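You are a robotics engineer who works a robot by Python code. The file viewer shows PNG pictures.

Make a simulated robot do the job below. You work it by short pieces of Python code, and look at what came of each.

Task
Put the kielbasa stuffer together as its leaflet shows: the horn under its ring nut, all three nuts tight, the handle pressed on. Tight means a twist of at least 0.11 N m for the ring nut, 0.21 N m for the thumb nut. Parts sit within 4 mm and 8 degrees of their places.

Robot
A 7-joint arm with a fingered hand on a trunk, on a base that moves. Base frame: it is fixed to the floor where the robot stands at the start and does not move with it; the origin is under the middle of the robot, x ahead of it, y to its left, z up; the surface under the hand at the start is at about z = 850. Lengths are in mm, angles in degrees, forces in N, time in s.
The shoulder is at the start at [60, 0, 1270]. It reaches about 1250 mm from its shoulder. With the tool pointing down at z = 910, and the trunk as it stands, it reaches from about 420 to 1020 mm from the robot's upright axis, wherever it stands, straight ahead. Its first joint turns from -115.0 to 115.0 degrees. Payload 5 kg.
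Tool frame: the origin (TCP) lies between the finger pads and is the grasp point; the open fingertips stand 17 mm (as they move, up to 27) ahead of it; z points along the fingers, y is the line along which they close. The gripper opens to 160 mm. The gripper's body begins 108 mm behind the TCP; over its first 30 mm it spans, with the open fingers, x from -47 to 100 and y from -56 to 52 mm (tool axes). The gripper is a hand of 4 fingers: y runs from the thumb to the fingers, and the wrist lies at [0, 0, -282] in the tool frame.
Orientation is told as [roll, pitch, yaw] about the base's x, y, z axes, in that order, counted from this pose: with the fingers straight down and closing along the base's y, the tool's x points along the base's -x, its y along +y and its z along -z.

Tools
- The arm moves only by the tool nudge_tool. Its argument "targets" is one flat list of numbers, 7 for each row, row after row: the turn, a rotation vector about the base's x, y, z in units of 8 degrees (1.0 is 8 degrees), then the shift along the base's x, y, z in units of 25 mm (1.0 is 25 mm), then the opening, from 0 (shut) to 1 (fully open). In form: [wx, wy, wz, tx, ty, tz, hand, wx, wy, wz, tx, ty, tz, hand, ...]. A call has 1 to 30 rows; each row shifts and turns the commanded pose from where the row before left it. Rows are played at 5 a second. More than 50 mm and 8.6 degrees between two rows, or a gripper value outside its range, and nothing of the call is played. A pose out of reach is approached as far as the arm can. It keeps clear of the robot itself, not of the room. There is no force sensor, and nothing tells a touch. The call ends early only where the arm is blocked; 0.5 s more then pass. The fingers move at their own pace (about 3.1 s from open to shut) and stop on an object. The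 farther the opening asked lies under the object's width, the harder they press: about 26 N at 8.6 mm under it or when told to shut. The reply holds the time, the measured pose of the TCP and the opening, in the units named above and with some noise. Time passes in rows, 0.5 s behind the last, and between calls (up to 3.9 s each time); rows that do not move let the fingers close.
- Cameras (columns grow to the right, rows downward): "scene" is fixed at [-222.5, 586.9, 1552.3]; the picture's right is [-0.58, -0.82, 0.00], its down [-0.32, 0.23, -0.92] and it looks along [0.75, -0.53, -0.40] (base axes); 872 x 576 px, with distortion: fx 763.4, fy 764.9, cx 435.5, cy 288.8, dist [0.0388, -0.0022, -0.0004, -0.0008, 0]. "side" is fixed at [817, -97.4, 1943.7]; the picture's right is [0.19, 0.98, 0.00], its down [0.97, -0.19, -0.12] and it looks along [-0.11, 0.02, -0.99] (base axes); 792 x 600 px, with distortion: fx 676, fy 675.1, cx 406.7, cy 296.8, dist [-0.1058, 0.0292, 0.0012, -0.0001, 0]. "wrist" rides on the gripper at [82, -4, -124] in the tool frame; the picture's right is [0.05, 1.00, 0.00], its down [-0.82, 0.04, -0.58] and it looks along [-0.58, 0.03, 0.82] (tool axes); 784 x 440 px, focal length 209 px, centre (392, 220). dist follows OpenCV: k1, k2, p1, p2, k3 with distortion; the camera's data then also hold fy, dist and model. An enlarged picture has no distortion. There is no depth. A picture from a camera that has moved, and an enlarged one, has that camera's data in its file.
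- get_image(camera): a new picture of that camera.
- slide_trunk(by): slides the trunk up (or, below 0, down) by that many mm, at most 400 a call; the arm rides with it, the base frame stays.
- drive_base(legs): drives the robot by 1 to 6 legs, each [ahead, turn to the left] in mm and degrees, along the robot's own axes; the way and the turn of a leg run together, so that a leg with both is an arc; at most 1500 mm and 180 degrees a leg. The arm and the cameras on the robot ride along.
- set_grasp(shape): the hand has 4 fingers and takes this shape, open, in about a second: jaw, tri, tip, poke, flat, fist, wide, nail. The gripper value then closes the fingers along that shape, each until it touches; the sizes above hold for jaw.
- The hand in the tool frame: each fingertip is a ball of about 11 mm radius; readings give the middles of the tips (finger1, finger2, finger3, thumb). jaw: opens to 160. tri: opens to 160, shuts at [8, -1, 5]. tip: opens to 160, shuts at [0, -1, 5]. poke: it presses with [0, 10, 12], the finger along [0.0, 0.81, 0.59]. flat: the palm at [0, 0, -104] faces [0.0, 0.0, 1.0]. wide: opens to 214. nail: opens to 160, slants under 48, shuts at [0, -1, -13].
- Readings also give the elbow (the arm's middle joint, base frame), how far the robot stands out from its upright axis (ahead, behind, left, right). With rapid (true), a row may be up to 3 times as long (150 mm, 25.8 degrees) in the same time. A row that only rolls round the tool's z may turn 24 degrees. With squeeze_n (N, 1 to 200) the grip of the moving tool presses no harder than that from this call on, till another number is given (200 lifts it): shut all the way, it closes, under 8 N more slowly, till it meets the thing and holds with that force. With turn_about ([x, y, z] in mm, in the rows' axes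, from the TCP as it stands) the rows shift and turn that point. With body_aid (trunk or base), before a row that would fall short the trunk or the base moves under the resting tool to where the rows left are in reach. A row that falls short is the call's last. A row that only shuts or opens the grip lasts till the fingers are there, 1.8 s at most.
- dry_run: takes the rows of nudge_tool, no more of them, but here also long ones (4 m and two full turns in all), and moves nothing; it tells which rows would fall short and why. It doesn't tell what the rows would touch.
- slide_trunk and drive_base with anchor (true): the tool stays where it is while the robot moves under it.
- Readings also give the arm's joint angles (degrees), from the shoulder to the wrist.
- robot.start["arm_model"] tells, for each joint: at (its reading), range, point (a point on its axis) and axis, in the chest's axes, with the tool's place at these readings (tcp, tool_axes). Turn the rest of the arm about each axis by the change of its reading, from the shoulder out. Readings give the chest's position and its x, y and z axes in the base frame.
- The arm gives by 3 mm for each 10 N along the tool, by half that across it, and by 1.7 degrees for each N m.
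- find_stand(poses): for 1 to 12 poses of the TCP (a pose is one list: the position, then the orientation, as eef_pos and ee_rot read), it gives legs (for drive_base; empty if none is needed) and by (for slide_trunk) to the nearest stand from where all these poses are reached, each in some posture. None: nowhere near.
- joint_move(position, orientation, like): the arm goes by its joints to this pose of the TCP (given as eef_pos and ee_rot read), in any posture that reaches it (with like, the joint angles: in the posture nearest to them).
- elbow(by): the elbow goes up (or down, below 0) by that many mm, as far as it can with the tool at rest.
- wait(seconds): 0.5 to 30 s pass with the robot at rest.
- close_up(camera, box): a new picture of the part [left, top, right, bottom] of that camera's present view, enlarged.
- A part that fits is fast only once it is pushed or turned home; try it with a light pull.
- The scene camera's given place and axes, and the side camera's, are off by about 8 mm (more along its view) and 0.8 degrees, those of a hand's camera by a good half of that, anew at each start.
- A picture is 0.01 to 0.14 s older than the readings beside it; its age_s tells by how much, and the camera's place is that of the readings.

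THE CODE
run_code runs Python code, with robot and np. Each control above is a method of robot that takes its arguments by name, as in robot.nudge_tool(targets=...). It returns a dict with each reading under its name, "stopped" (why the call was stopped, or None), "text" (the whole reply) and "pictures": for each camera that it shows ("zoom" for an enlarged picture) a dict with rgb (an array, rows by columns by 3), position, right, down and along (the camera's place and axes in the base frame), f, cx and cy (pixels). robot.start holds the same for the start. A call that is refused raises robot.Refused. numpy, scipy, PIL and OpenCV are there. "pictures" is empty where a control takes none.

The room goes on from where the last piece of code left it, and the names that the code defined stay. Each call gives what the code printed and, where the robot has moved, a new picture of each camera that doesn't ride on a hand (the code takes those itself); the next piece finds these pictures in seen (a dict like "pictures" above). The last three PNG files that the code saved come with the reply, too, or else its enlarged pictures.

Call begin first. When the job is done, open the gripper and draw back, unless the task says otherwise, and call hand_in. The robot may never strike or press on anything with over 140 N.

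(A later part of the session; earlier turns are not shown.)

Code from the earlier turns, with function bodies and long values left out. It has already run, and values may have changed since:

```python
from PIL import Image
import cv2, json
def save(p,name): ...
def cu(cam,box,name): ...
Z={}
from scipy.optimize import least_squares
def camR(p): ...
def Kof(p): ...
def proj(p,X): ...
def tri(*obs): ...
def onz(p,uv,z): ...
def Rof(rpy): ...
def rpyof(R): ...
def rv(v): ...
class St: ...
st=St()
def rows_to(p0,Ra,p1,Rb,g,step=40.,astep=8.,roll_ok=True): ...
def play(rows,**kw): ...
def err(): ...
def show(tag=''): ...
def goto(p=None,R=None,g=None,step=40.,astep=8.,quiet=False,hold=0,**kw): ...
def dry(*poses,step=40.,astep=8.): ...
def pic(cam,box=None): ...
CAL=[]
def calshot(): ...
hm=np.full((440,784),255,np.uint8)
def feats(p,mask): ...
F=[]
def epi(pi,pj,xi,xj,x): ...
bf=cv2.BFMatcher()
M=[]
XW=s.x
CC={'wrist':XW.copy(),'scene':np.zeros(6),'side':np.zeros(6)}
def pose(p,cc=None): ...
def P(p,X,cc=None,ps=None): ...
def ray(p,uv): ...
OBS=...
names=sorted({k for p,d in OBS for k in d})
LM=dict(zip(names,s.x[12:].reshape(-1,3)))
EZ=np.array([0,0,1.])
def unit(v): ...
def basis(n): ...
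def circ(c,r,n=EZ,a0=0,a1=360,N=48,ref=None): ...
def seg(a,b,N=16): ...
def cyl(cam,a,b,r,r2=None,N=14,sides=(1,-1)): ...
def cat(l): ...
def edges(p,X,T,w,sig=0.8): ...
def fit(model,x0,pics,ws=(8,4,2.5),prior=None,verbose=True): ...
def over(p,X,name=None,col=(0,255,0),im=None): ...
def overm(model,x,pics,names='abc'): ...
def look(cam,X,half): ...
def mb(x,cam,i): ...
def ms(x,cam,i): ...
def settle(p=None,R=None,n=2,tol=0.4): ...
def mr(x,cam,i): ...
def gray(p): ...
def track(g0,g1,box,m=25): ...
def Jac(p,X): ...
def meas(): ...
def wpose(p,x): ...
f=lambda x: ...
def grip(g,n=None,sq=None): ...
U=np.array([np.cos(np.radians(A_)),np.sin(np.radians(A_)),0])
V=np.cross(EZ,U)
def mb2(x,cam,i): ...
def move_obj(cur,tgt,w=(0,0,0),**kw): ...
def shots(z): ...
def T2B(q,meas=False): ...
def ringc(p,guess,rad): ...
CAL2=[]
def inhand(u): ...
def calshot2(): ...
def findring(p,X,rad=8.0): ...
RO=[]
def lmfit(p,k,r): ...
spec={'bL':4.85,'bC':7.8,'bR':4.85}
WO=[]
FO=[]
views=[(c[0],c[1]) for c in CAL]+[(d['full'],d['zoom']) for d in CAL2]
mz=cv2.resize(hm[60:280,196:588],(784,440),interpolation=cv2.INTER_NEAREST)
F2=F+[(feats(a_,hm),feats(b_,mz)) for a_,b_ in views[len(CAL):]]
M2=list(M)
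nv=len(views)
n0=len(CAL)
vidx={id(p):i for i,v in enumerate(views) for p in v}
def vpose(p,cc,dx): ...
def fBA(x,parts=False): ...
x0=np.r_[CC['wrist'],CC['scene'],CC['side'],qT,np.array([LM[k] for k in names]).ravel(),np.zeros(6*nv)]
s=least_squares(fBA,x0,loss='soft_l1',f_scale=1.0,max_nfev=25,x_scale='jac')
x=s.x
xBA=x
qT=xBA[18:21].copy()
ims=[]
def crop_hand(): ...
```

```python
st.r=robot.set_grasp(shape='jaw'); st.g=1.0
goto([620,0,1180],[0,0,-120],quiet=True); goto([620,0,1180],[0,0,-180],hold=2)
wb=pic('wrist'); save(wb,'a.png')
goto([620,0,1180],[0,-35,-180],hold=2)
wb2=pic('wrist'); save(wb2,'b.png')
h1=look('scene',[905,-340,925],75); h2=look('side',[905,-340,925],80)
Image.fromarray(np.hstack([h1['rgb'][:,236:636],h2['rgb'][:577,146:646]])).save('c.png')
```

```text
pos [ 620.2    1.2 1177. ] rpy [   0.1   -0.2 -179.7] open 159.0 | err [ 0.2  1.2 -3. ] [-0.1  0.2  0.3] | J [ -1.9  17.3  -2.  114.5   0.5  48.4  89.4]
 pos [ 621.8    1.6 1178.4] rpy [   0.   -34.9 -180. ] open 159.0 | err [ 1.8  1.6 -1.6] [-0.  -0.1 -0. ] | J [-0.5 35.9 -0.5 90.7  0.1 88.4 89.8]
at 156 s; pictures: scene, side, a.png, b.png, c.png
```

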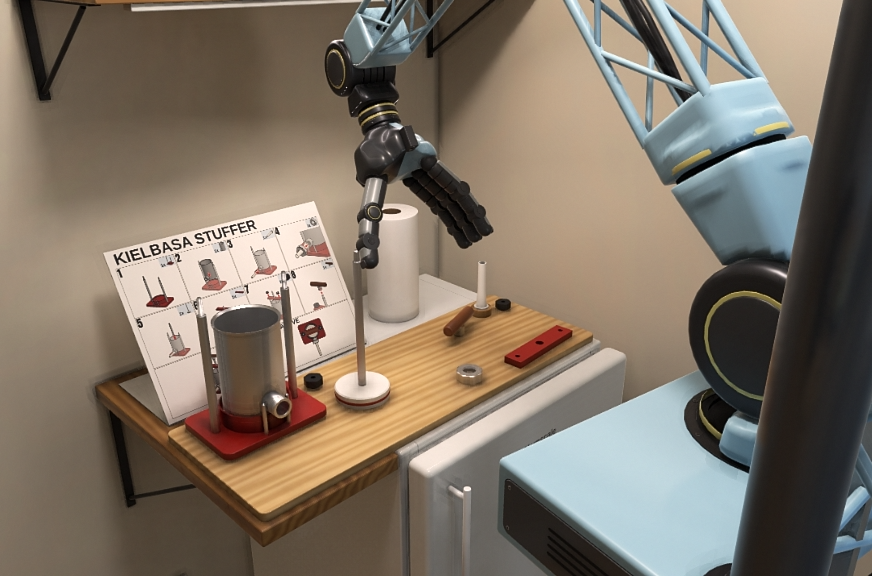

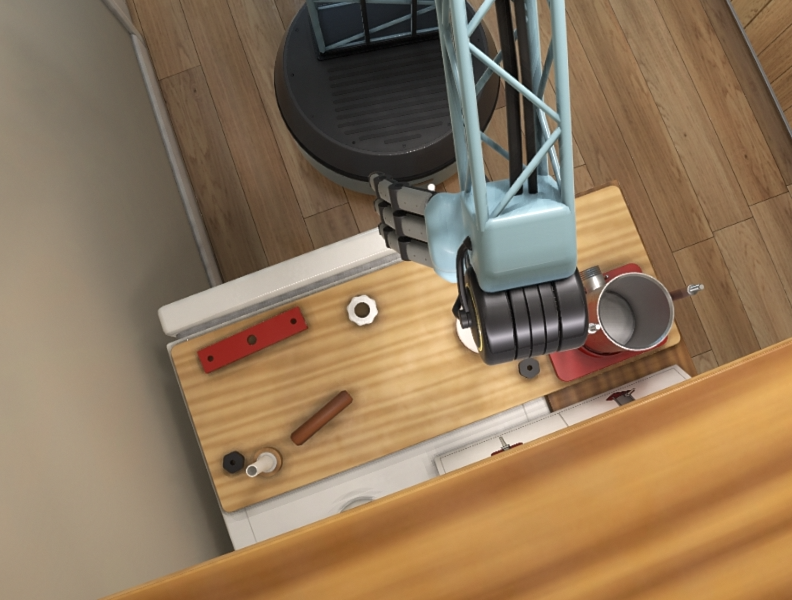

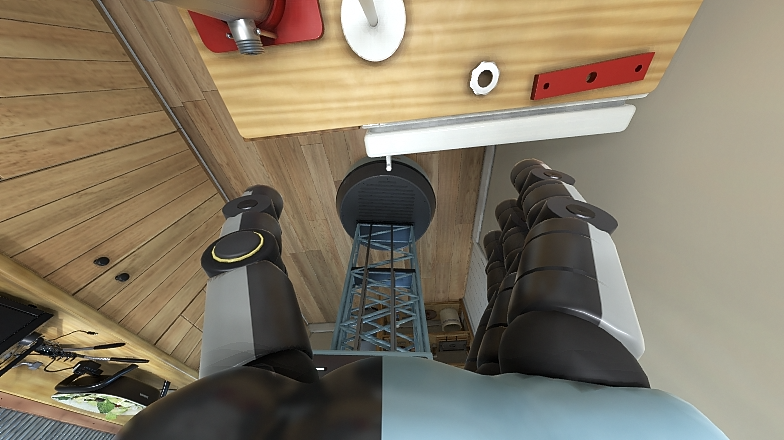

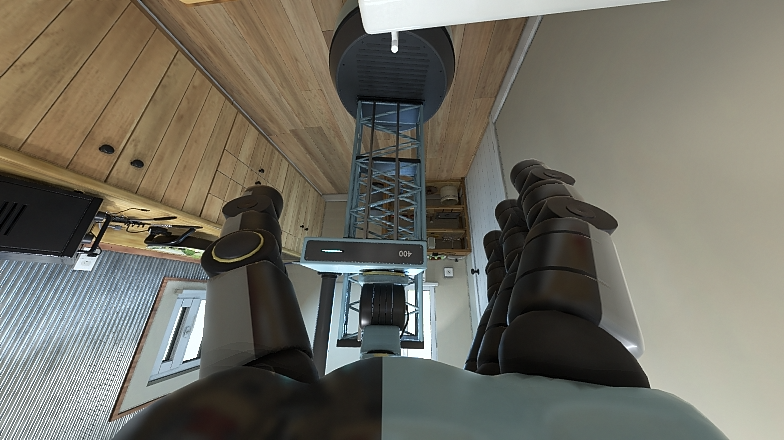

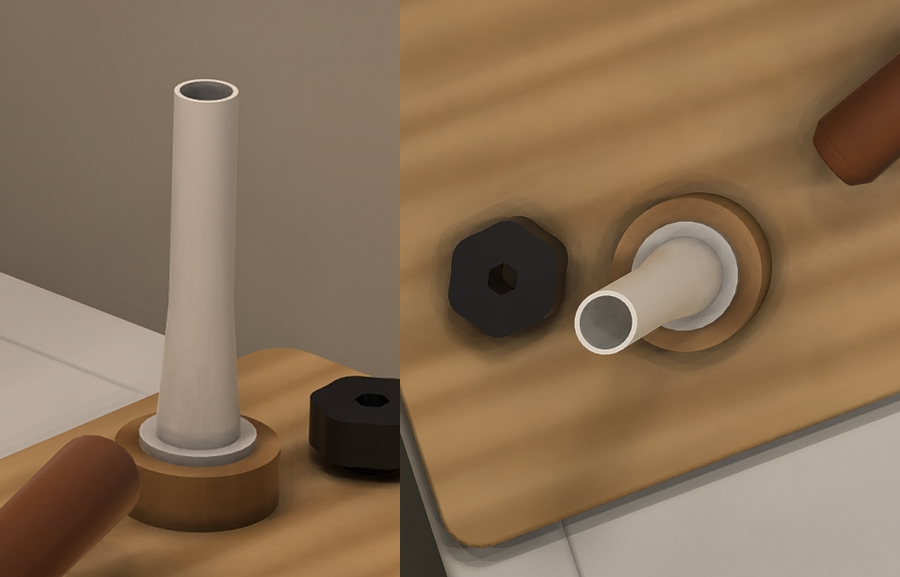

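```python
goto([620,0,1180],[0,0,-180],quiet=True)
goto([680,-200,1120],[0,0,-170])
h1=look('scene',[905,-340,925],75); h2=look('side',[905,-340,925],80)
def mh(x,cam,i):
    c=np.array([x['x'],x['y'],0]); l=[circ(c+EZ*x['zt'],x['rt'],ref=cam-c,a0=90,a1=270,N=20),circ(c+EZ*x['zt'],x['ri'],N=20)]
    l.append(circ(c+EZ*x['zf'],x['rf'],ref=cam-c,a0=50,a1=130,N=12)); l.append(circ(c+EZ*x['zf'],x['rf'],ref=cam-c,a0=230,a1=310,N=12))
    if i==0:
        l+=[cyl(cam,c+EZ*925,c+EZ*975,x['r2'],x['r3']),cyl(cam,c+EZ*890,c+EZ*915,x['r0'],x['r1']),circ(c+EZ*x['zh'],x['rf'],ref=cam-c,a0=-60,a1=60,N=14),circ(c+EZ*x['zf'],x['rf'],ref=cam-c,a0=-50,a1=50,N=12),circ(c+EZ*x['zh'],x['rh'],ref=cam-c,a0=-20,a1=120,N=14),circ(c+EZ*x['zb'],x['rh'],ref=cam-c,a0=-20,a1=70,N=14)]
    else: l.append(circ(c+EZ*x['zh'],x['rh'],N=30))
    return cat(l)
print(tri((h1,(236+198,432)),(h2,(685-400+146,276))),tri((h1,(236+206,90)),(h2,(606-400+146,322))))
H=fit(mh,dict(x=905.1,y=-339.9,zt=980.5,rt=8.1,ri=6.5,zf=884,rf=15,r2=8.5,r3=8.1,r0=10.7,r1=9,zh=881,rh=21.5,zb=867),[h1,h2],ws=(5,3,2)); 
i1=over(h1,mh(H,pose(h1)[0],0)[0]);i2=over(h2,mh(H,pose(h2)[0],1)[0])
Image.fromarray(np.hstack([i1[:,236:636],i2[:577,146:646]])).save('c.png')
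```

```text
pos [ 682.4 -199.7 1120.2] rpy [  -0.1    0.1 -169.8] open 159.0 | err [2.4 0.3 0.2] [ 0.12 -0.08  0.2 ] | J [ 16.8  29.8  -1.4 102.8   1.2  47.4  61. ]
(array([ 904.44, -339.81,  883.8 ]), [0.3, 0.3]) (array([ 905.02, -339.97,  980.88]), [0.1, 0.1])
{'x': 904.54, 'y': -339.93, 'zt': 980.96, 'rt': 8.42, 'ri': 6.78, 'zf': 883.85, 'rf': 15.56, 'r2': 8.54, 'r3': 8.4, 'r0': 10.99, 'r1': 9.02, 'zh': 880.91, 'rh': 22.02, 'zb': 868.01} med res 0.23 n 269
at 159 s; pictures: scene, side, c.png
```

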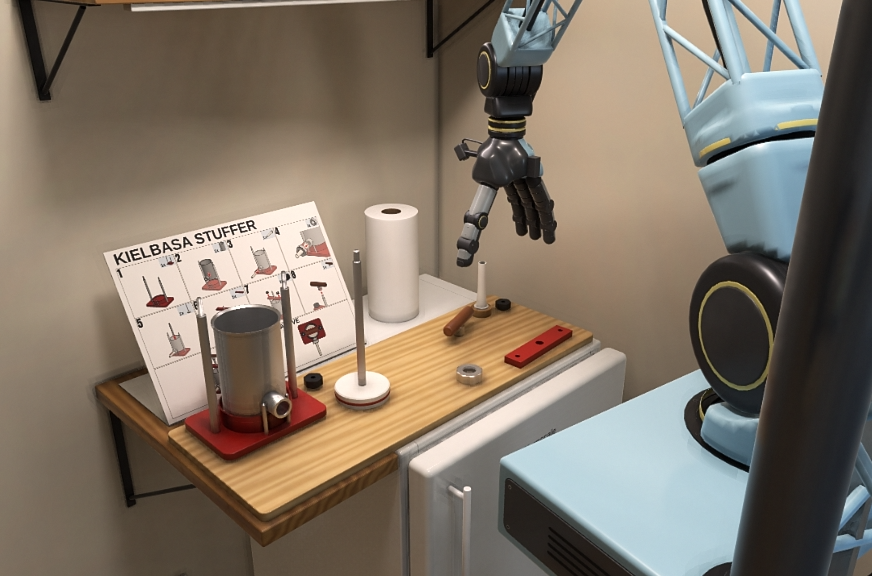

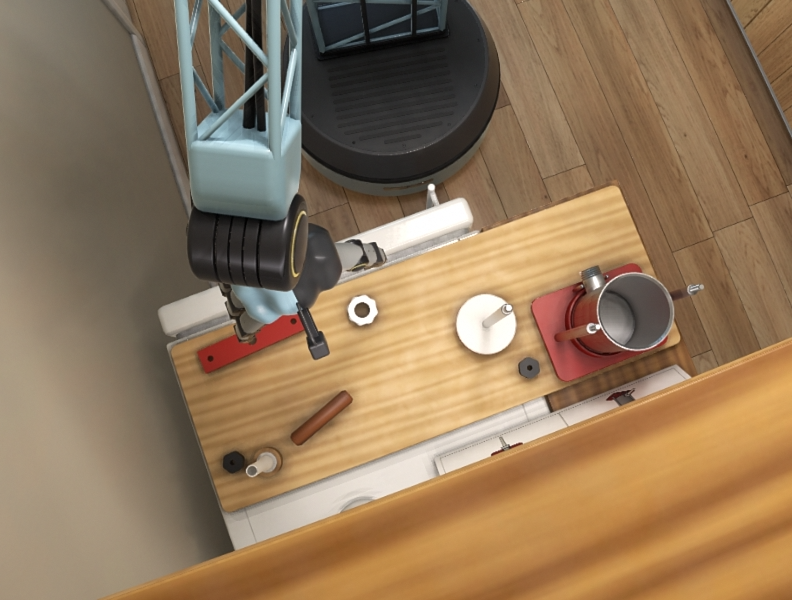

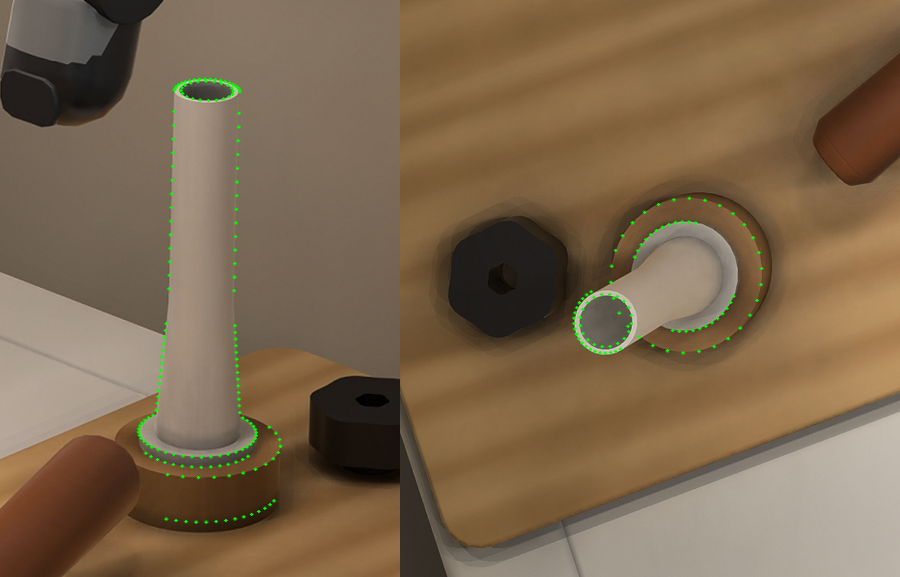

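```python
hc=np.array([904.6,-339.9,0])
dry(([800,-300,1080],[0,0,-100]),(hc+EZ*1040,[0,0,-100]),(hc+EZ*927,[0,0,-100]))
goto([800,-300,1080],[0,0,-100],g=0.3); goto(hc+EZ*1040); print(st.r['elbow']); goto(hc+EZ*1005,step=15,hold=3)
w=pic('wrist',[252,100,532,257])
def mh2(x,cam,i):
    c=np.array([x['x'],x['y'],x['z']]); n=rv([x['tx'],x['ty'],0])@EZ  # c: flange's outer face
    return cat([circ(c+n*97.1,6.8,n=n,N=24),circ(c+n*97.1,8.35,n=n,ref=cam-c,a0=90,a1=270,N=16),cyl(cam,c+n*42,c+n*92,8.5,8.4),cyl(cam,c+n*6,c+n*31,11,9),circ(c,15.5,n=n,ref=cam-c,a0=-130,a1=130,N=30)])
x=fit(mh2,dict(x=904.6,y=-339.9,z=883.85,tx=0,ty=0),[w],ws=(12,8,4,2),prior=dict(tx=.01,ty=.01)); overm(mh2,x,[w],'a')
print('in tool',Rof(w['rpy']).T@(np.array([x['x'],x['y'],x['z']])-w['tcp']))
```

```text
every row is in reach
fingertips at the last pose, as now bent (base frame): [[1001.0, -325.0, 920.0], [994.0, -355.0, 920.0], [989.0, -384.0, 920.0], [815.0, -323.0, 921.0]]
 pos [ 801.1 -298.8 1077.5] rpy [  -0.1    0.1 -100. ] open 53.0 | err [ 1.1  1.2 -2.5] [0.12 0.08 0.  ] | J [ 30.8  47.5  14.6  77.1 -12.7  57.1  -4. ]
 pos [ 905.8 -342.7 1038.8] rpy [  -0.1   -0.1 -100.1] open 46.8 | err [ 1.2 -2.8 -1.2] [-0.08  0.12 -0.1 ] | J [ 27.1  64.6  13.3  47.3 -12.8  69.3  -6.7]
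[480.7, -206.6, 1448.0]
 pos [ 906.4 -338.9 1004.2] rpy [  -0.1   -0.1 -100.1] open 46.8 | err [ 1.8  1.  -0.8] [-0.08  0.12 -0.1 ] | J [ 26.9  66.2  12.9  48.4 -12.8  66.5  -6.4]
{'x': 904.52, 'y': -341.15, 'z': 885.8, 'tx': -0.0, 'ty': -0.0} med res 0.24 n 131
in tool [ -2.34  -1.25 118.41]
at 164 s; pictures: scene, side, a.png
```

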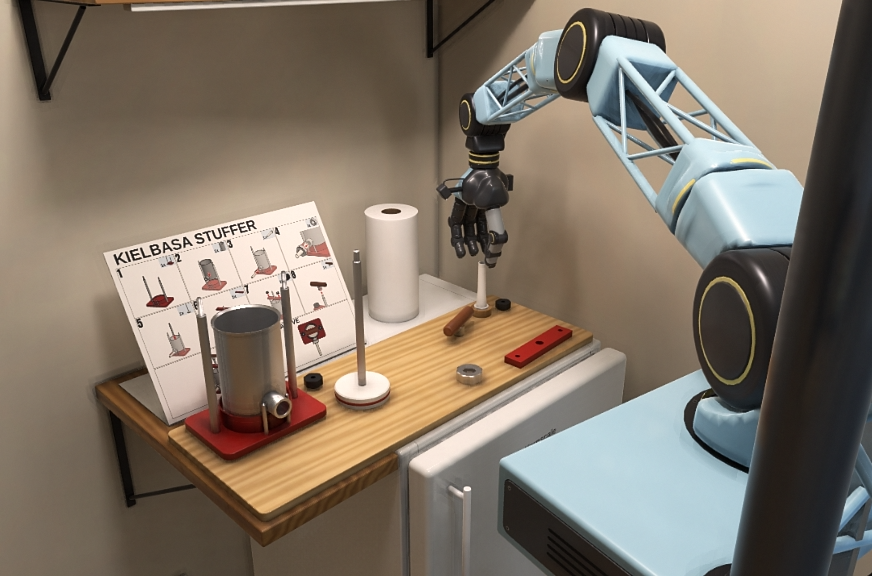

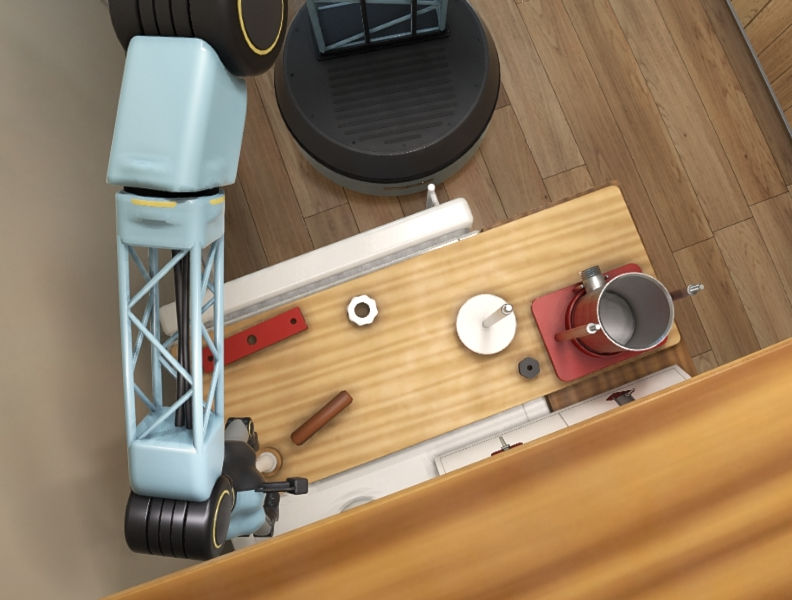

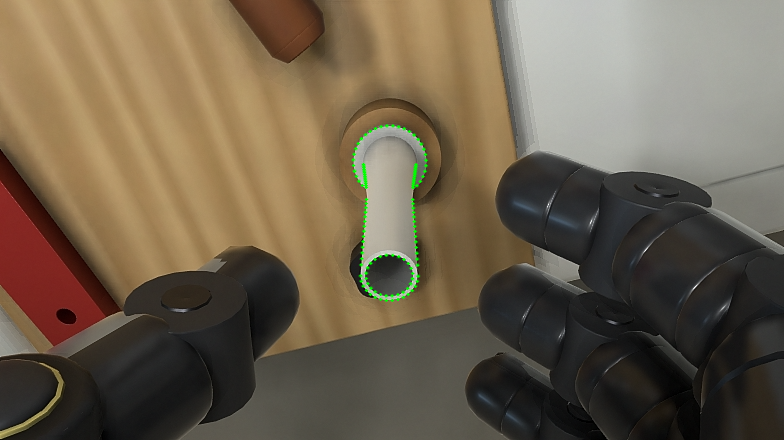

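```python
def w2t(w,X): return Rof(w['rpy']).T@(np.array(X,float)-w['tcp'])
def t2w(w,q): return w['tcp']+Rof(w['rpy'])@np.array(q,float)
def sph(cam,c,r,ref,a0,a1,N=24):
    v=cam-c; D=np.linalg.norm(v); v=v/D; return circ(c+v*r*r/D,r*np.sqrt(1-(r/D)**2),n=v,ref=ref,a0=a0,a1=a1,N=N)
tips=np.array(st.r['fingertips']); print(tips)
Rw=Rof(w['rpy'])
nom=np.array([[30,tips[:3,1].mean(),6],[0,tips[:3,1].mean(),6],[-30,tips[:3,1].mean(),6],[0,tips[3,1],4.3]])
def mt(x,cam,i):
    l=[]
    for k,q in enumerate(nom):
        l.append(sph(cam,t2w(w,q+[x['x'],x['y'],x['z']]),x['r'],Rw@np.array([0,-1 if k<3 else 1,0.3]),-55,55))
    return cat(l)
x1=fit(mt,dict(x=0,y=0,z=0,r=11),[w],ws=(8,5,3),prior=dict(r=.5,x=2,y=2,z=2))
im=over(w,mt(dict(x=0,y=0,z=0,r=11),pose(w)[0],0)[0],col=(255,0,0)); over(w,mt(x1,pose(w)[0],0)[0],'a.png',im=im);
```

```text
[[ 29.7  33.9   6. ]
 [ -0.2  34.1   5.9]
 [-29.4  34.2   6.6]
 [ -0.3 -37.3   3.9]]
{'x': -1.09, 'y': 0.44, 'z': 0.07, 'r': 11.42} med res 0.54 n 100
at 164 s; pictures: a.png
```

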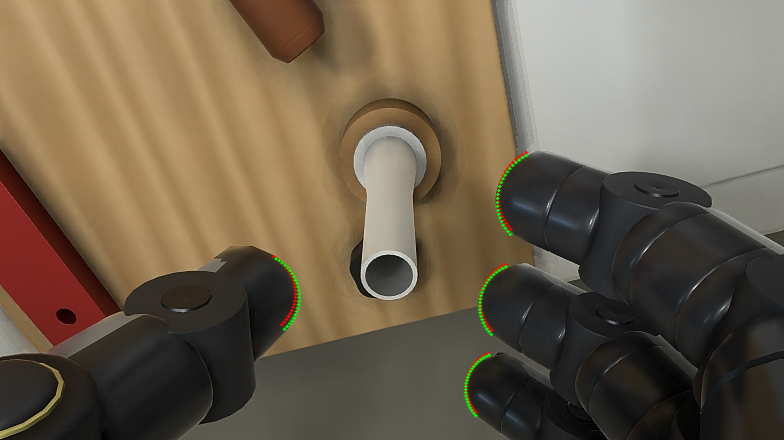

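```python
PINCH=np.array([-0.8,-0.6,5.2])
goto(st.p+st.R@np.array([-1.4,-0.6,0])+[0,0,-76],step=15,hold=3)
w=pic('wrist',[252,120,532,277])
x=fit(mh2,dict(x=904.6,y=-340.5,z=884.8,tx=0,ty=0),[w],ws=(12,8,4,2),prior=dict(tx=.01,ty=.01)); overm(mh2,x,[w],'a')
q=w2t(w,[x['x'],x['y'],x['z']]); print('in tool',q)
save(look('scene',[905,-340,945],95),'b.png')
```

```text
pos [ 905.2 -341.5  929.4] rpy [  -0.1   -0.1 -100.1] open 46.8 | err [ 1.43 -0.33  0.4 ] [-0.08  0.12 -0.1 ] | J [ 26.6  71.4  12.1  47.5 -12.9  62.2  -6.6]
{'x': 904.73, 'y': -342.0, 'z': 884.41, 'tx': -0.0, 'ty': -0.0} med res 0.24 n 126
in tool [-0.5  -0.3  44.99]
at 166 s; pictures: scene, side, a.png, b.png
```

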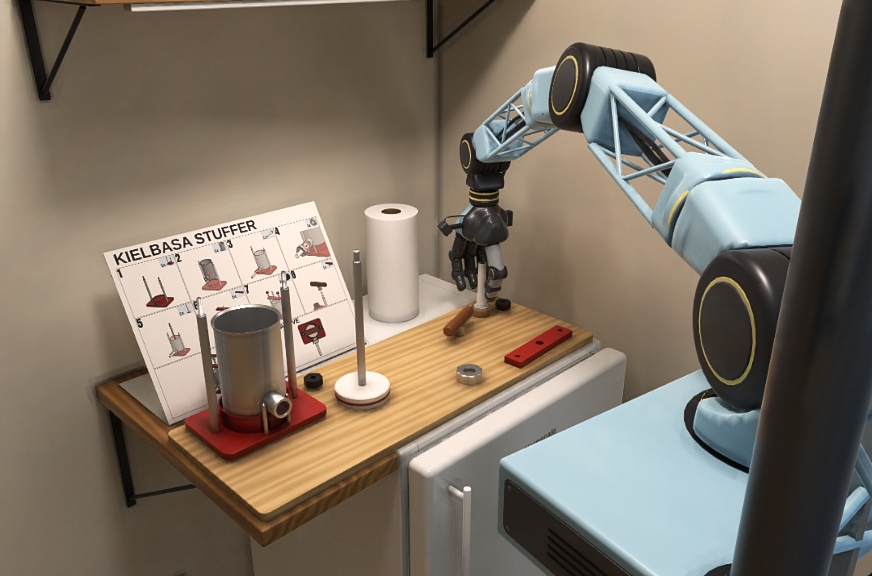

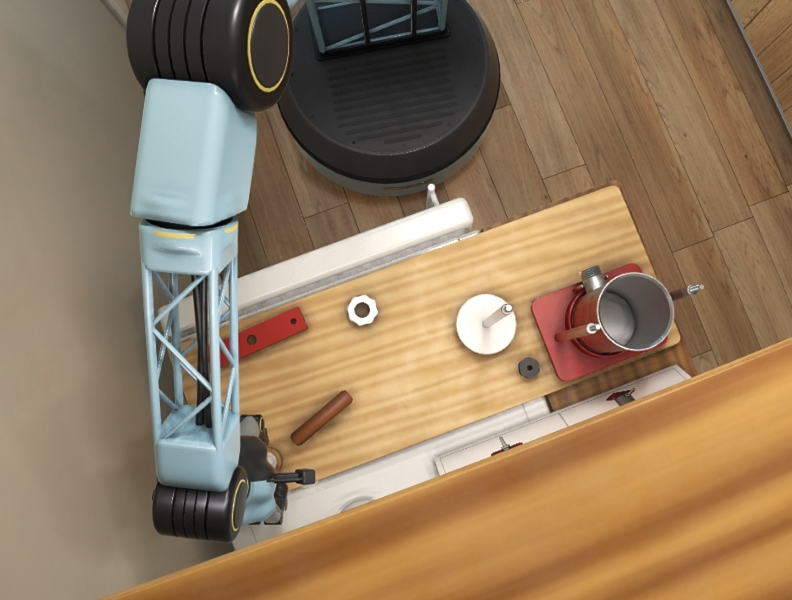

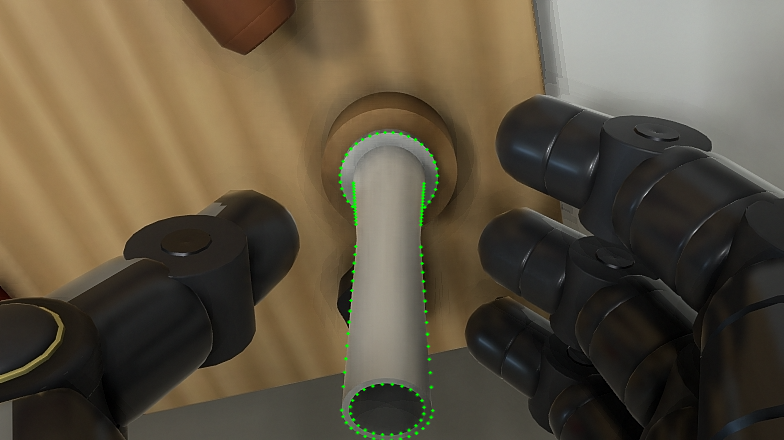

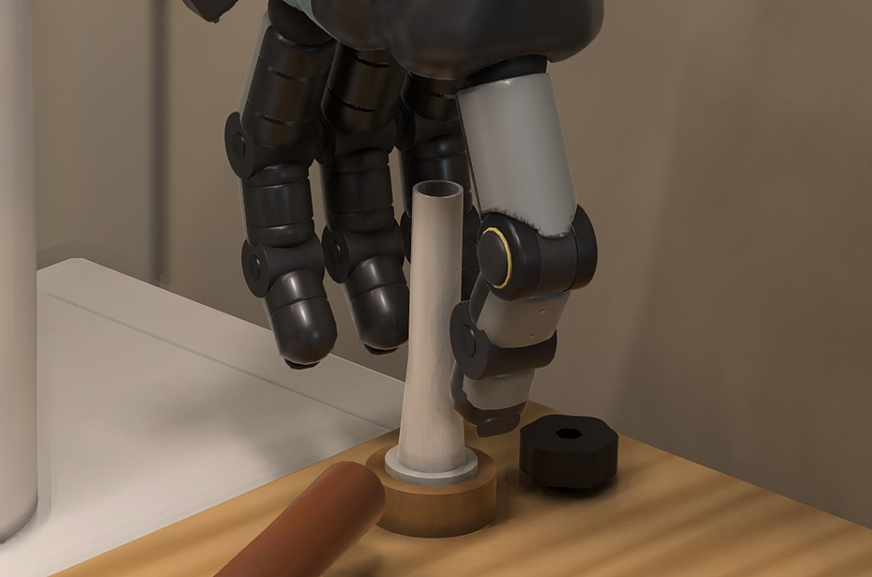

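```python
grip(22/160,2); grip(0,3,sq=20)
def hornfit(x0=None,box=[252,120,532,277],ws=(12,8,4,2)):
    w=pic('wrist',box); Rw=Rof(w['rpy'])
    def m(x,cam,i):
        c=t2w(w,[x['x'],x['y'],x['z']]); n=Rw@(rv([x['tx'],x['ty'],0])@-EZ)
        return cat([circ(c+n*97.1,6.8,n=n,N=24),circ(c+n*97.1,8.35,n=n,ref=cam-c,a0=90,a1=270,N=16),cyl(cam,c+n*42,c+n*92,8.5,8.4),cyl(cam,c+n*6,c+n*31,11,9),circ(c,15.5,n=n,ref=cam-c,a0=70,a1=130,N=12),circ(c,15.5,n=n,ref=cam-c,a0=-130,a1=-70,N=12),circ(c-n*3,15.5,n=n,ref=cam-c,a0=-60,a1=60,N=20)])
    x=fit(m,x0 or dict(x=-.5,y=-.3,z=45,tx=0,ty=0),[w],ws=ws); return x,over(w,m(x,pose(w)[0],0)[0])
x,im=hornfit(box=[232,120,552,300]); Image.fromarray(im).save('a.png')
goto(st.p+[0,0,24],step=4,hold=2)
x,im=hornfit(x,box=[232,120,552,300]); Image.fromarray(im).save('b.png'); print(st.r['fingertips'])
save(look('scene',[905,-340,945],95),'c.png')
```

```text
open 22.2 tips [[30.2, 22.3, 6.2], [-0.8, 21.0, 6.4], [-30.4, 21.3, 5.8], [-0.2, -23.3, 3.7]]
open 4.2 tips [[30.0, -4.5, 2.2], [-0.1, 22.0, 6.8], [-30.1, -2.9, 1.4], [0.1, -13.4, 1.9]]
{'x': 5.8, 'y': 0.15, 'z': 34.69, 'tx': -0.99, 'ty': -1.29} med res 0.36 n 66
 pos [ 904.5 -340.9  950.6] rpy [   0.     0.1 -100. ] open 4.1 | err [ 0.73  0.27 -2.4 ] [ 0.1  -0.02  0.  ] | J [ 27.2  70.   13.6  48.2 -14.3  63.2  -5.9]
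{'x': 13.98, 'y': -0.95, 'z': 30.29, 'tx': -0.77, 'ty': 0.52} med res 0.56 n 80
[[30.0, -4.5, 2.2], [-0.1, 22.0, 6.8], [-30.1, -2.9, 1.4], [0.1, -13.4, 1.9]]
at 172 s; pictures: scene, side, a.png, b.png, c.png
```

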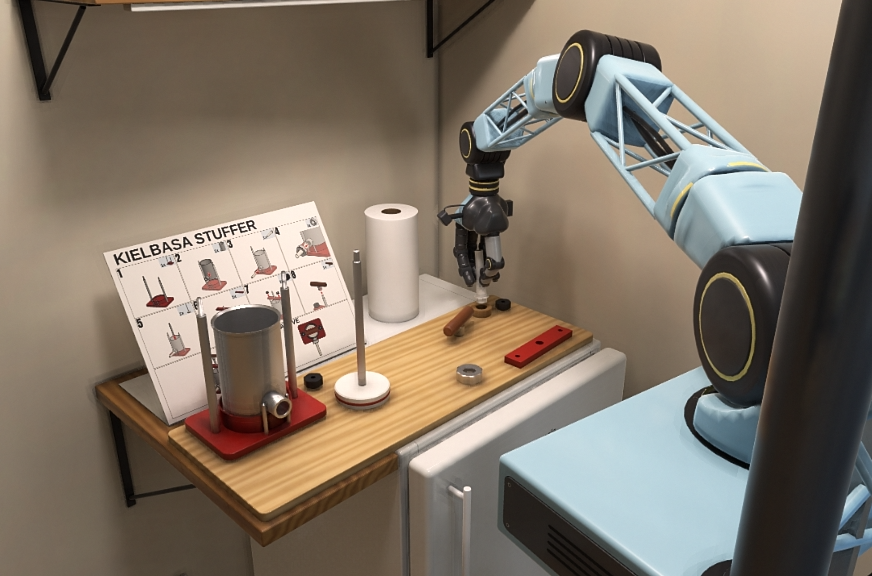

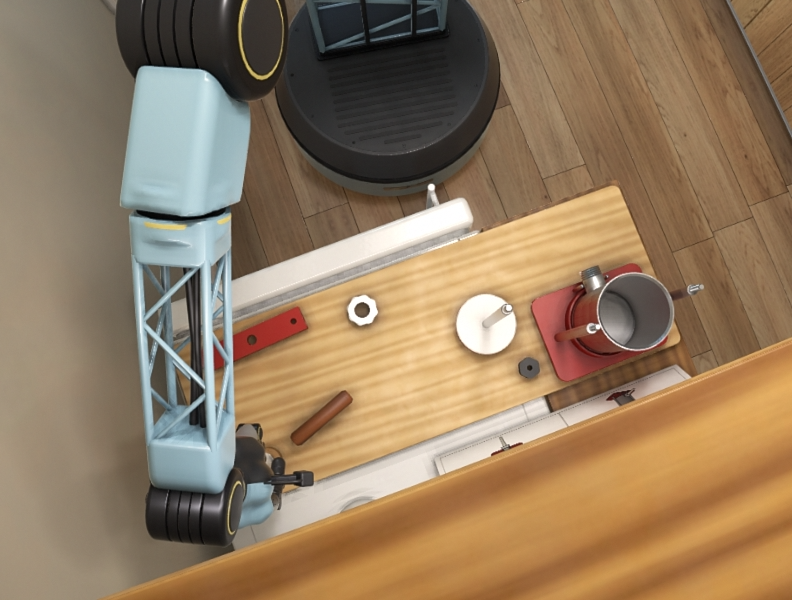

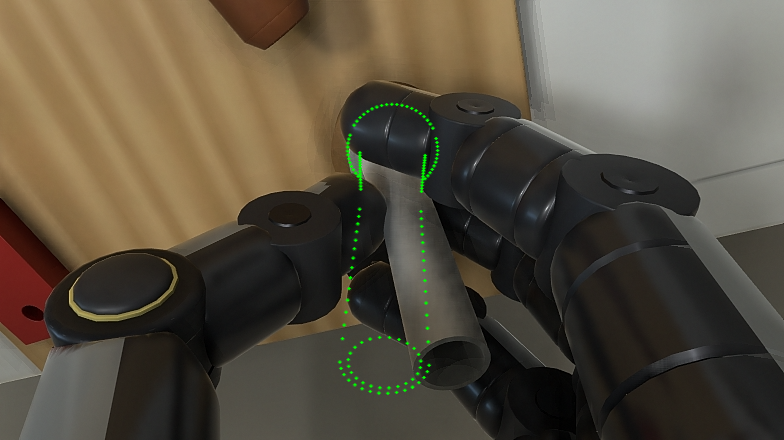

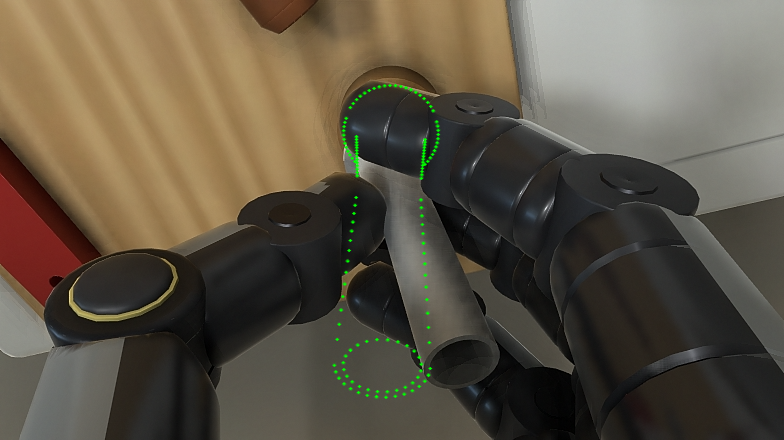

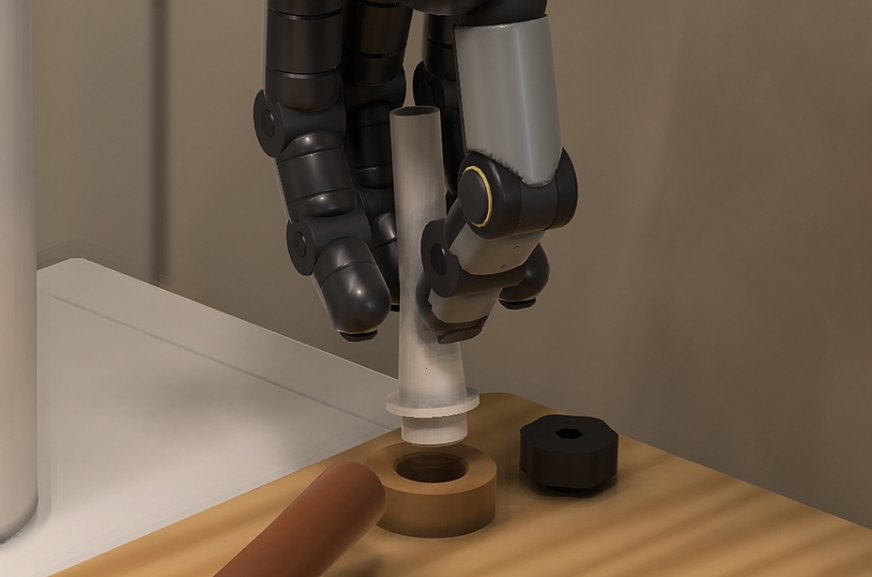

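```python
goto(st.p+[0,0,70],step=15,quiet=True)
goto([760,-250,1050],step=30,hold=3)
a=look('scene',T2B([0,0,0]),85); w=pic('wrist',[272,130,552,287])
save(a,'a.png'); save(w,'b.png'); print(st.r['fingertips'])
```

```text
pos [ 760.1 -250.  1049.1] rpy [   0.1    0.  -100. ] open 2.1 | err [ 0.1 -0.  -0.9] [-0.02 -0.1   0.  ] | J [ 29.2  43.8  14.3  88.9 -13.1  49.    0. ]
[[30.2, -6.2, 2.0], [0.0, 19.8, 7.5], [-30.2, -3.8, 2.0], [-0.4, -13.5, 2.9]]
at 175 s; pictures: scene, side, a.png, b.png
```

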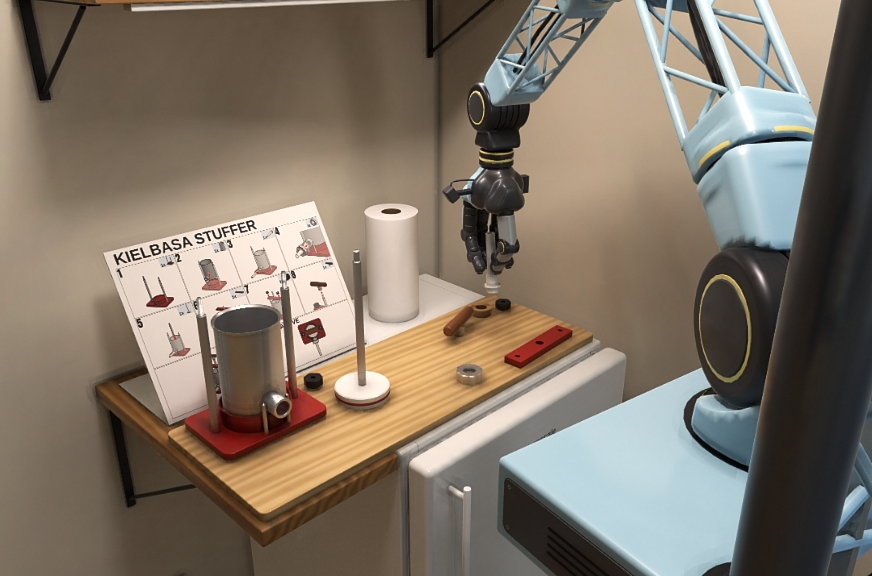

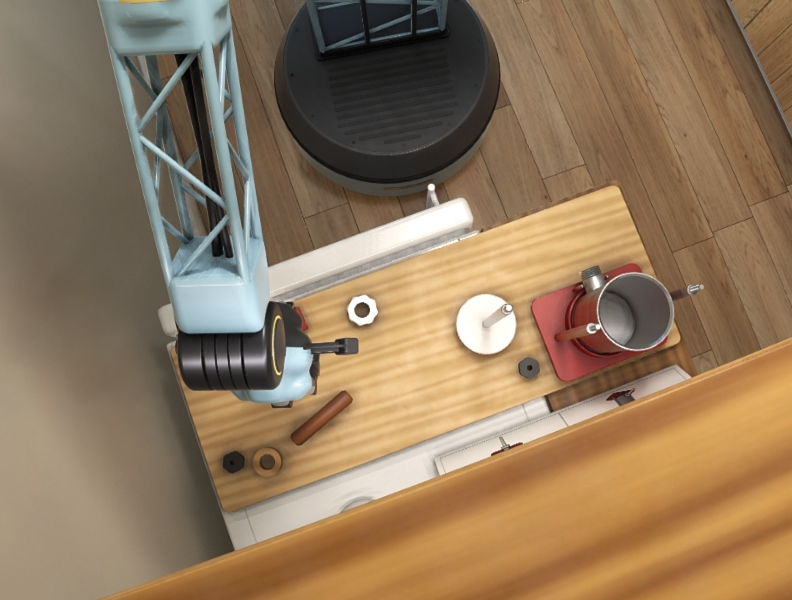

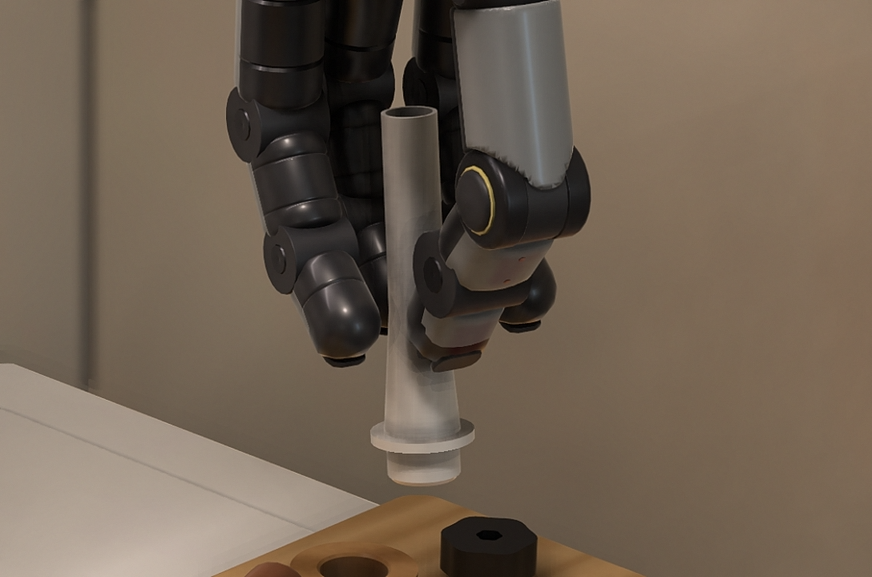

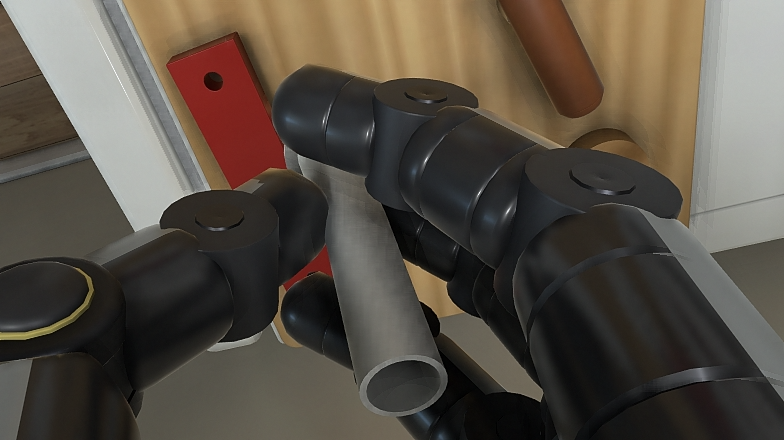

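```python
goto([680,-100,1080],[0,0,-170.7],step=30,astep=8)
r=robot.drive_base(legs=[[-250,0]]); st.r=r; print(r['text'])
```

```text
pos [ 679.4 -100.2 1076.9] rpy [   0.2    0.2 -170.7] open 1.8 | err [-0.6 -0.2 -3.1] [-0.17 -0.23 -0.  ] | J [  7.3  30.6  -2.3 108.2   1.6  41.   70.2]
clock: 179.2
eef_pos: [428.0, -100.2, 1076.9]
ee_rot: [0.0, 0.2, -170.6]
opening: 1.8
shape: jaw
fingertips: [[30.2, -6.2, 2.0], [0.1, 20.5, 5.7], [-30.2, -3.8, 2.0], [0.0, -13.7, 2.7]]
joint angles: [7.3, 30.6, -2.3, 108.2, 1.7, 41.0, 70.1]
elbow: [97.5, -38.6, 1679.4]
trunk travel left (down, up): [-625.0, 365.0]
robot x, y, heading: [-259.6, 2.8, -0.0]
stands out: [787.0, 310.0, 350.0, 350.0]
chest position: [-252.2, -0.6, 1268.7]
chest axes: [[1.0, 0.0, -0.0007], [0.0, 1.0, 0.0], [0.0007, 0.0, 1.0]]
at 179 s; pictures: scene, side
```

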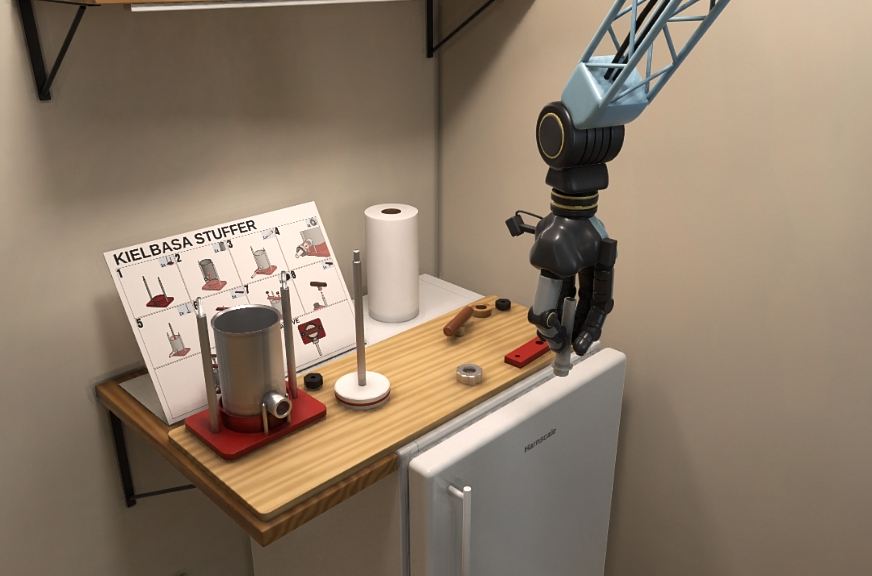

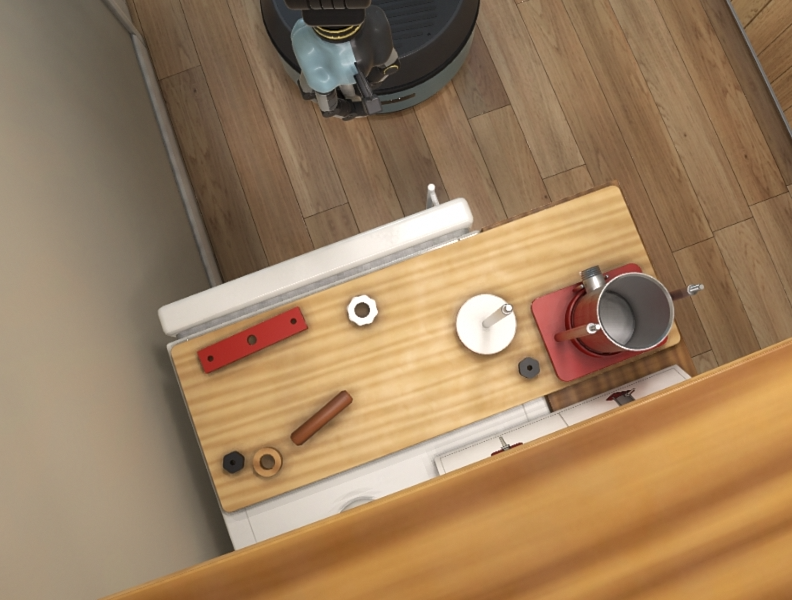

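```python
st.p=np.array([428.3,-100.2,1077.5])
a,b=shots(903)
def mb3(x,cam,i):
    n=EZ; d=np.array([np.cos(np.radians(x['a'])),np.sin(np.radians(x['a'])),0]); c=np.array([x['x'],x['y'],x['z']]); s=c+n*24.2; l=[]
    if i==0:
        l+=[cyl(cam,c+n*30,c+n*130,50,N=20),circ(c+n*148,53.2,n=n,ref=cam-c,a0=90,a1=270,N=25),circ(s+d*x['L'],x['ri'],n=d,N=30),circ(s+d*x['L'],16,n=d,N=24)]
    if i==1:
        l+=[circ(c+n*148,53.2,n=n,ref=cam-c,a0=90,a1=270,N=40),cyl(cam,s+d*54,s+d*66,16,N=8),cyl(cam,c+n*20,c+n*130,50,N=12),circ(s+d*x['L'],15.6,n=d,ref=cam-s,a0=-60,a1=60,N=14)]
    return cat(l)
BAR=fit(mb3,dict(x=792.7,y=214,z=903.3,a=189.3,L=81.4,ri=11),[a,b],ws=(6,4,2)); overm(mb3,BAR,[a,b],'ab')
print((LM['pL']+LM['pR'])/2,np.degrees(np.arctan2(*(LM['pL']-LM['pR'])[[1,0]]))-90)
RH=np.c_[EZ,-V,U]
print(rpyof(RH))
dry(([470,160,1040],[0,0,-170.7]),([560,175,1000],rv(-45*V)@Rof([0,0,-170.7])),([600,182,960],RH),([660,192,928],RH))
```

```text
{'x': 792.48, 'y': 214.07, 'z': 903.36, 'a': 188.73, 'L': 82.0, 'ri': 10.79} med res 0.44 n 207
[ 793.37  213.33 1108.2 ] 9.011337962936253
solution.py:74: UserWarning: Gimbal lock detected. Setting third angle to zero since it is not possible to uniquely determine all angles.
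[170.7  90.    0. ]
every row is in reach
fingertips at the last pose, as now bent (base frame): [[660.0, 199.0, 959.0], [668.0, 173.0, 929.0], [661.0, 196.0, 899.0], [660.0, 207.0, 929.0]]
at 179 s; pictures: scene, side, a.png, b.png
```

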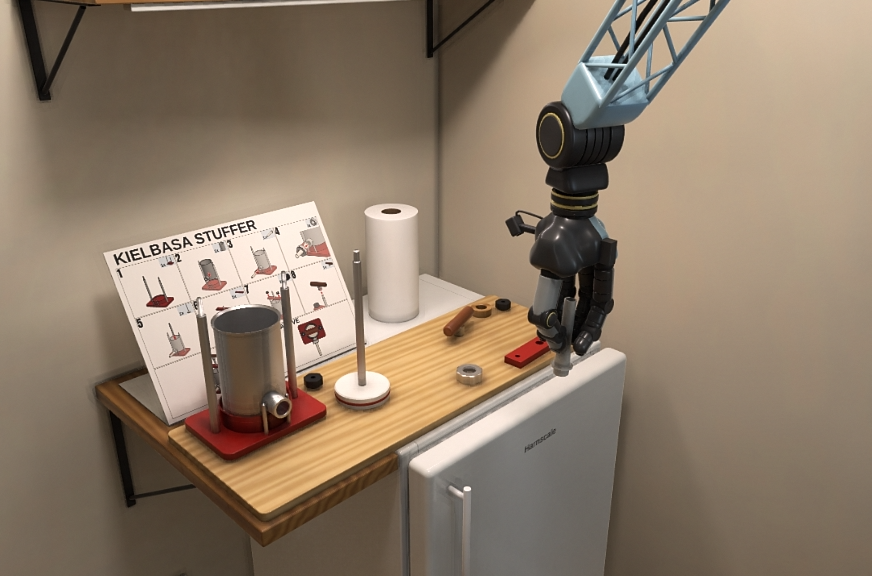

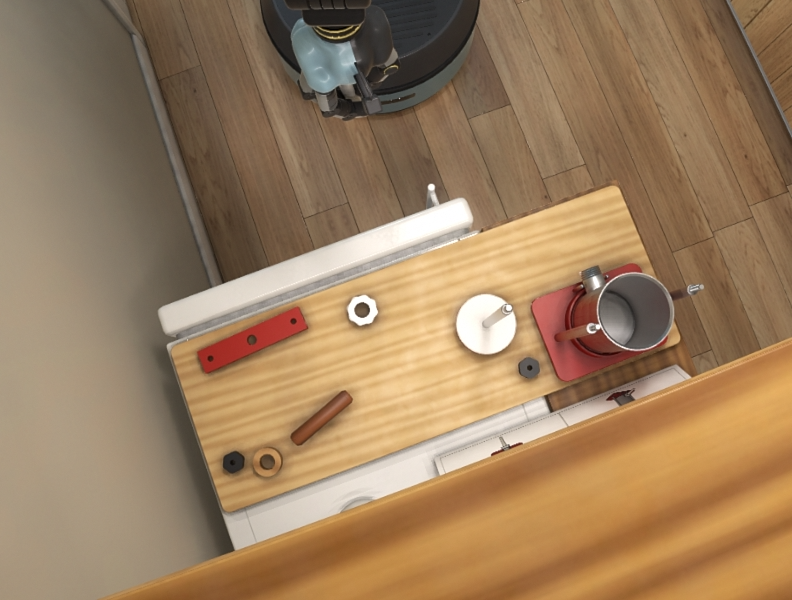

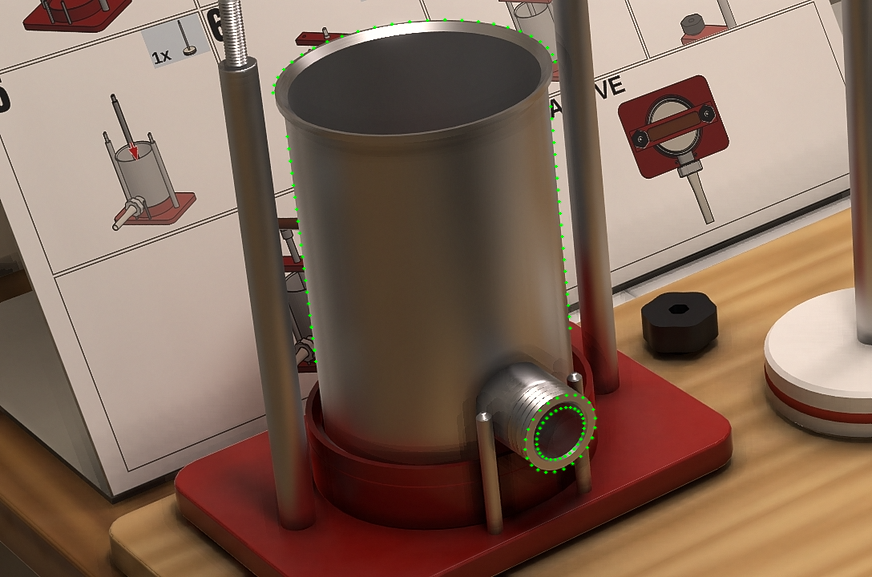

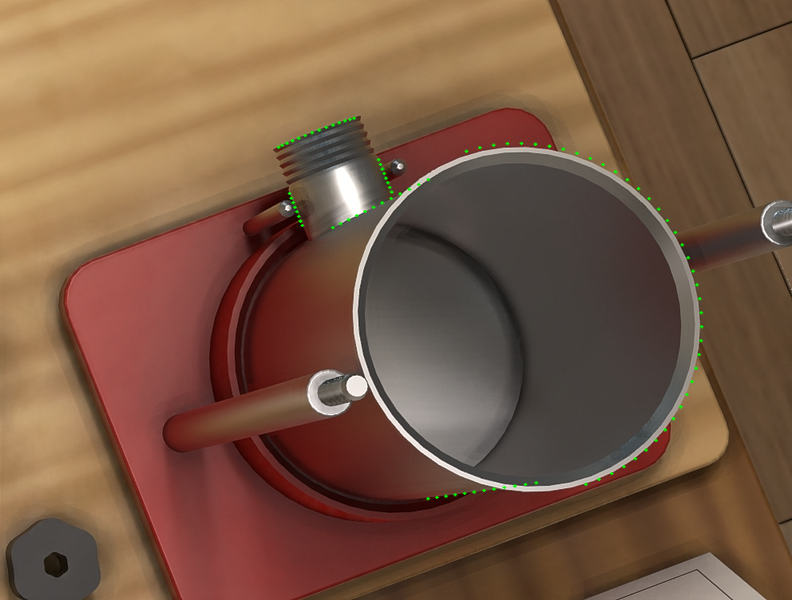

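```python
A_=8.95
U=np.array([np.cos(np.radians(A_)),np.sin(np.radians(A_)),0]); V=np.cross(EZ,U); C=np.array([792.7,213.9,0])
SP=np.array([711.43,201.6,927.55]); RH=np.c_[EZ,-V,U]; RV=Rof([0,0,A_-180])
goto([470,160,1040],RV)
goto([560,175,1010],rv(-45*V)@RV,astep=6)
goto([590,182,970],RH,astep=6); print(st.r['elbow'])
goto(SP-125*U+EZ*5,step=15,hold=3)
a=look('scene',SP-60*U,75); b=look('side',SP-70*U,110); w=pic('wrist',[272,130,552,287])
save(a,'a.png');save(b,'b.png');save(w,'c.png'); print(st.r['fingertips'])
```

```text
pos [ 470.6  159.  1042. ] rpy [   0.2    0.  -170.9] open 1.8 | err [ 0.6 -1.   2. ] [-0.2  -0.03  0.15] | J [-15.1  38.   -1.9 100.1   1.5  41.9  93.3]
 pos [ 559.6  175.5 1009.9] rpy [   0.3   45.3 -170.8] open 1.8 | err [-0.4  0.5 -0.1] [-0.16 -0.33  0.04] | J [-21.8  41.3  -8.6 117.    1.7 -22.8  96.7]
 pos [589.8 183.6 971.3] rpy [-174.7   89.8   14.1] open 1.8 | err [-0.2  1.6  1.3] [ 0.05 -0.19 -0.15] | J [-23.1  66.8  -8.2 113.1  11.  -88.5  97.4]
[247.7, 178.8, 1427.9]
 pos [588.4 185.5 932.3] rpy [-174.3   89.8   14.5] open 1.8 | err [ 0.45  3.35 -0.25] [ 0.05 -0.19 -0.15] | J [-23.1  71.2  -7.9 110.2  11.7 -89.9  97.6]
[[30.2, -6.2, 2.0], [0.1, 20.5, 5.7], [-30.2, -3.8, 2.0], [0.0, -13.7, 2.7]]
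at 187 s; pictures: scene, side, a.png, b.png, c.png
```

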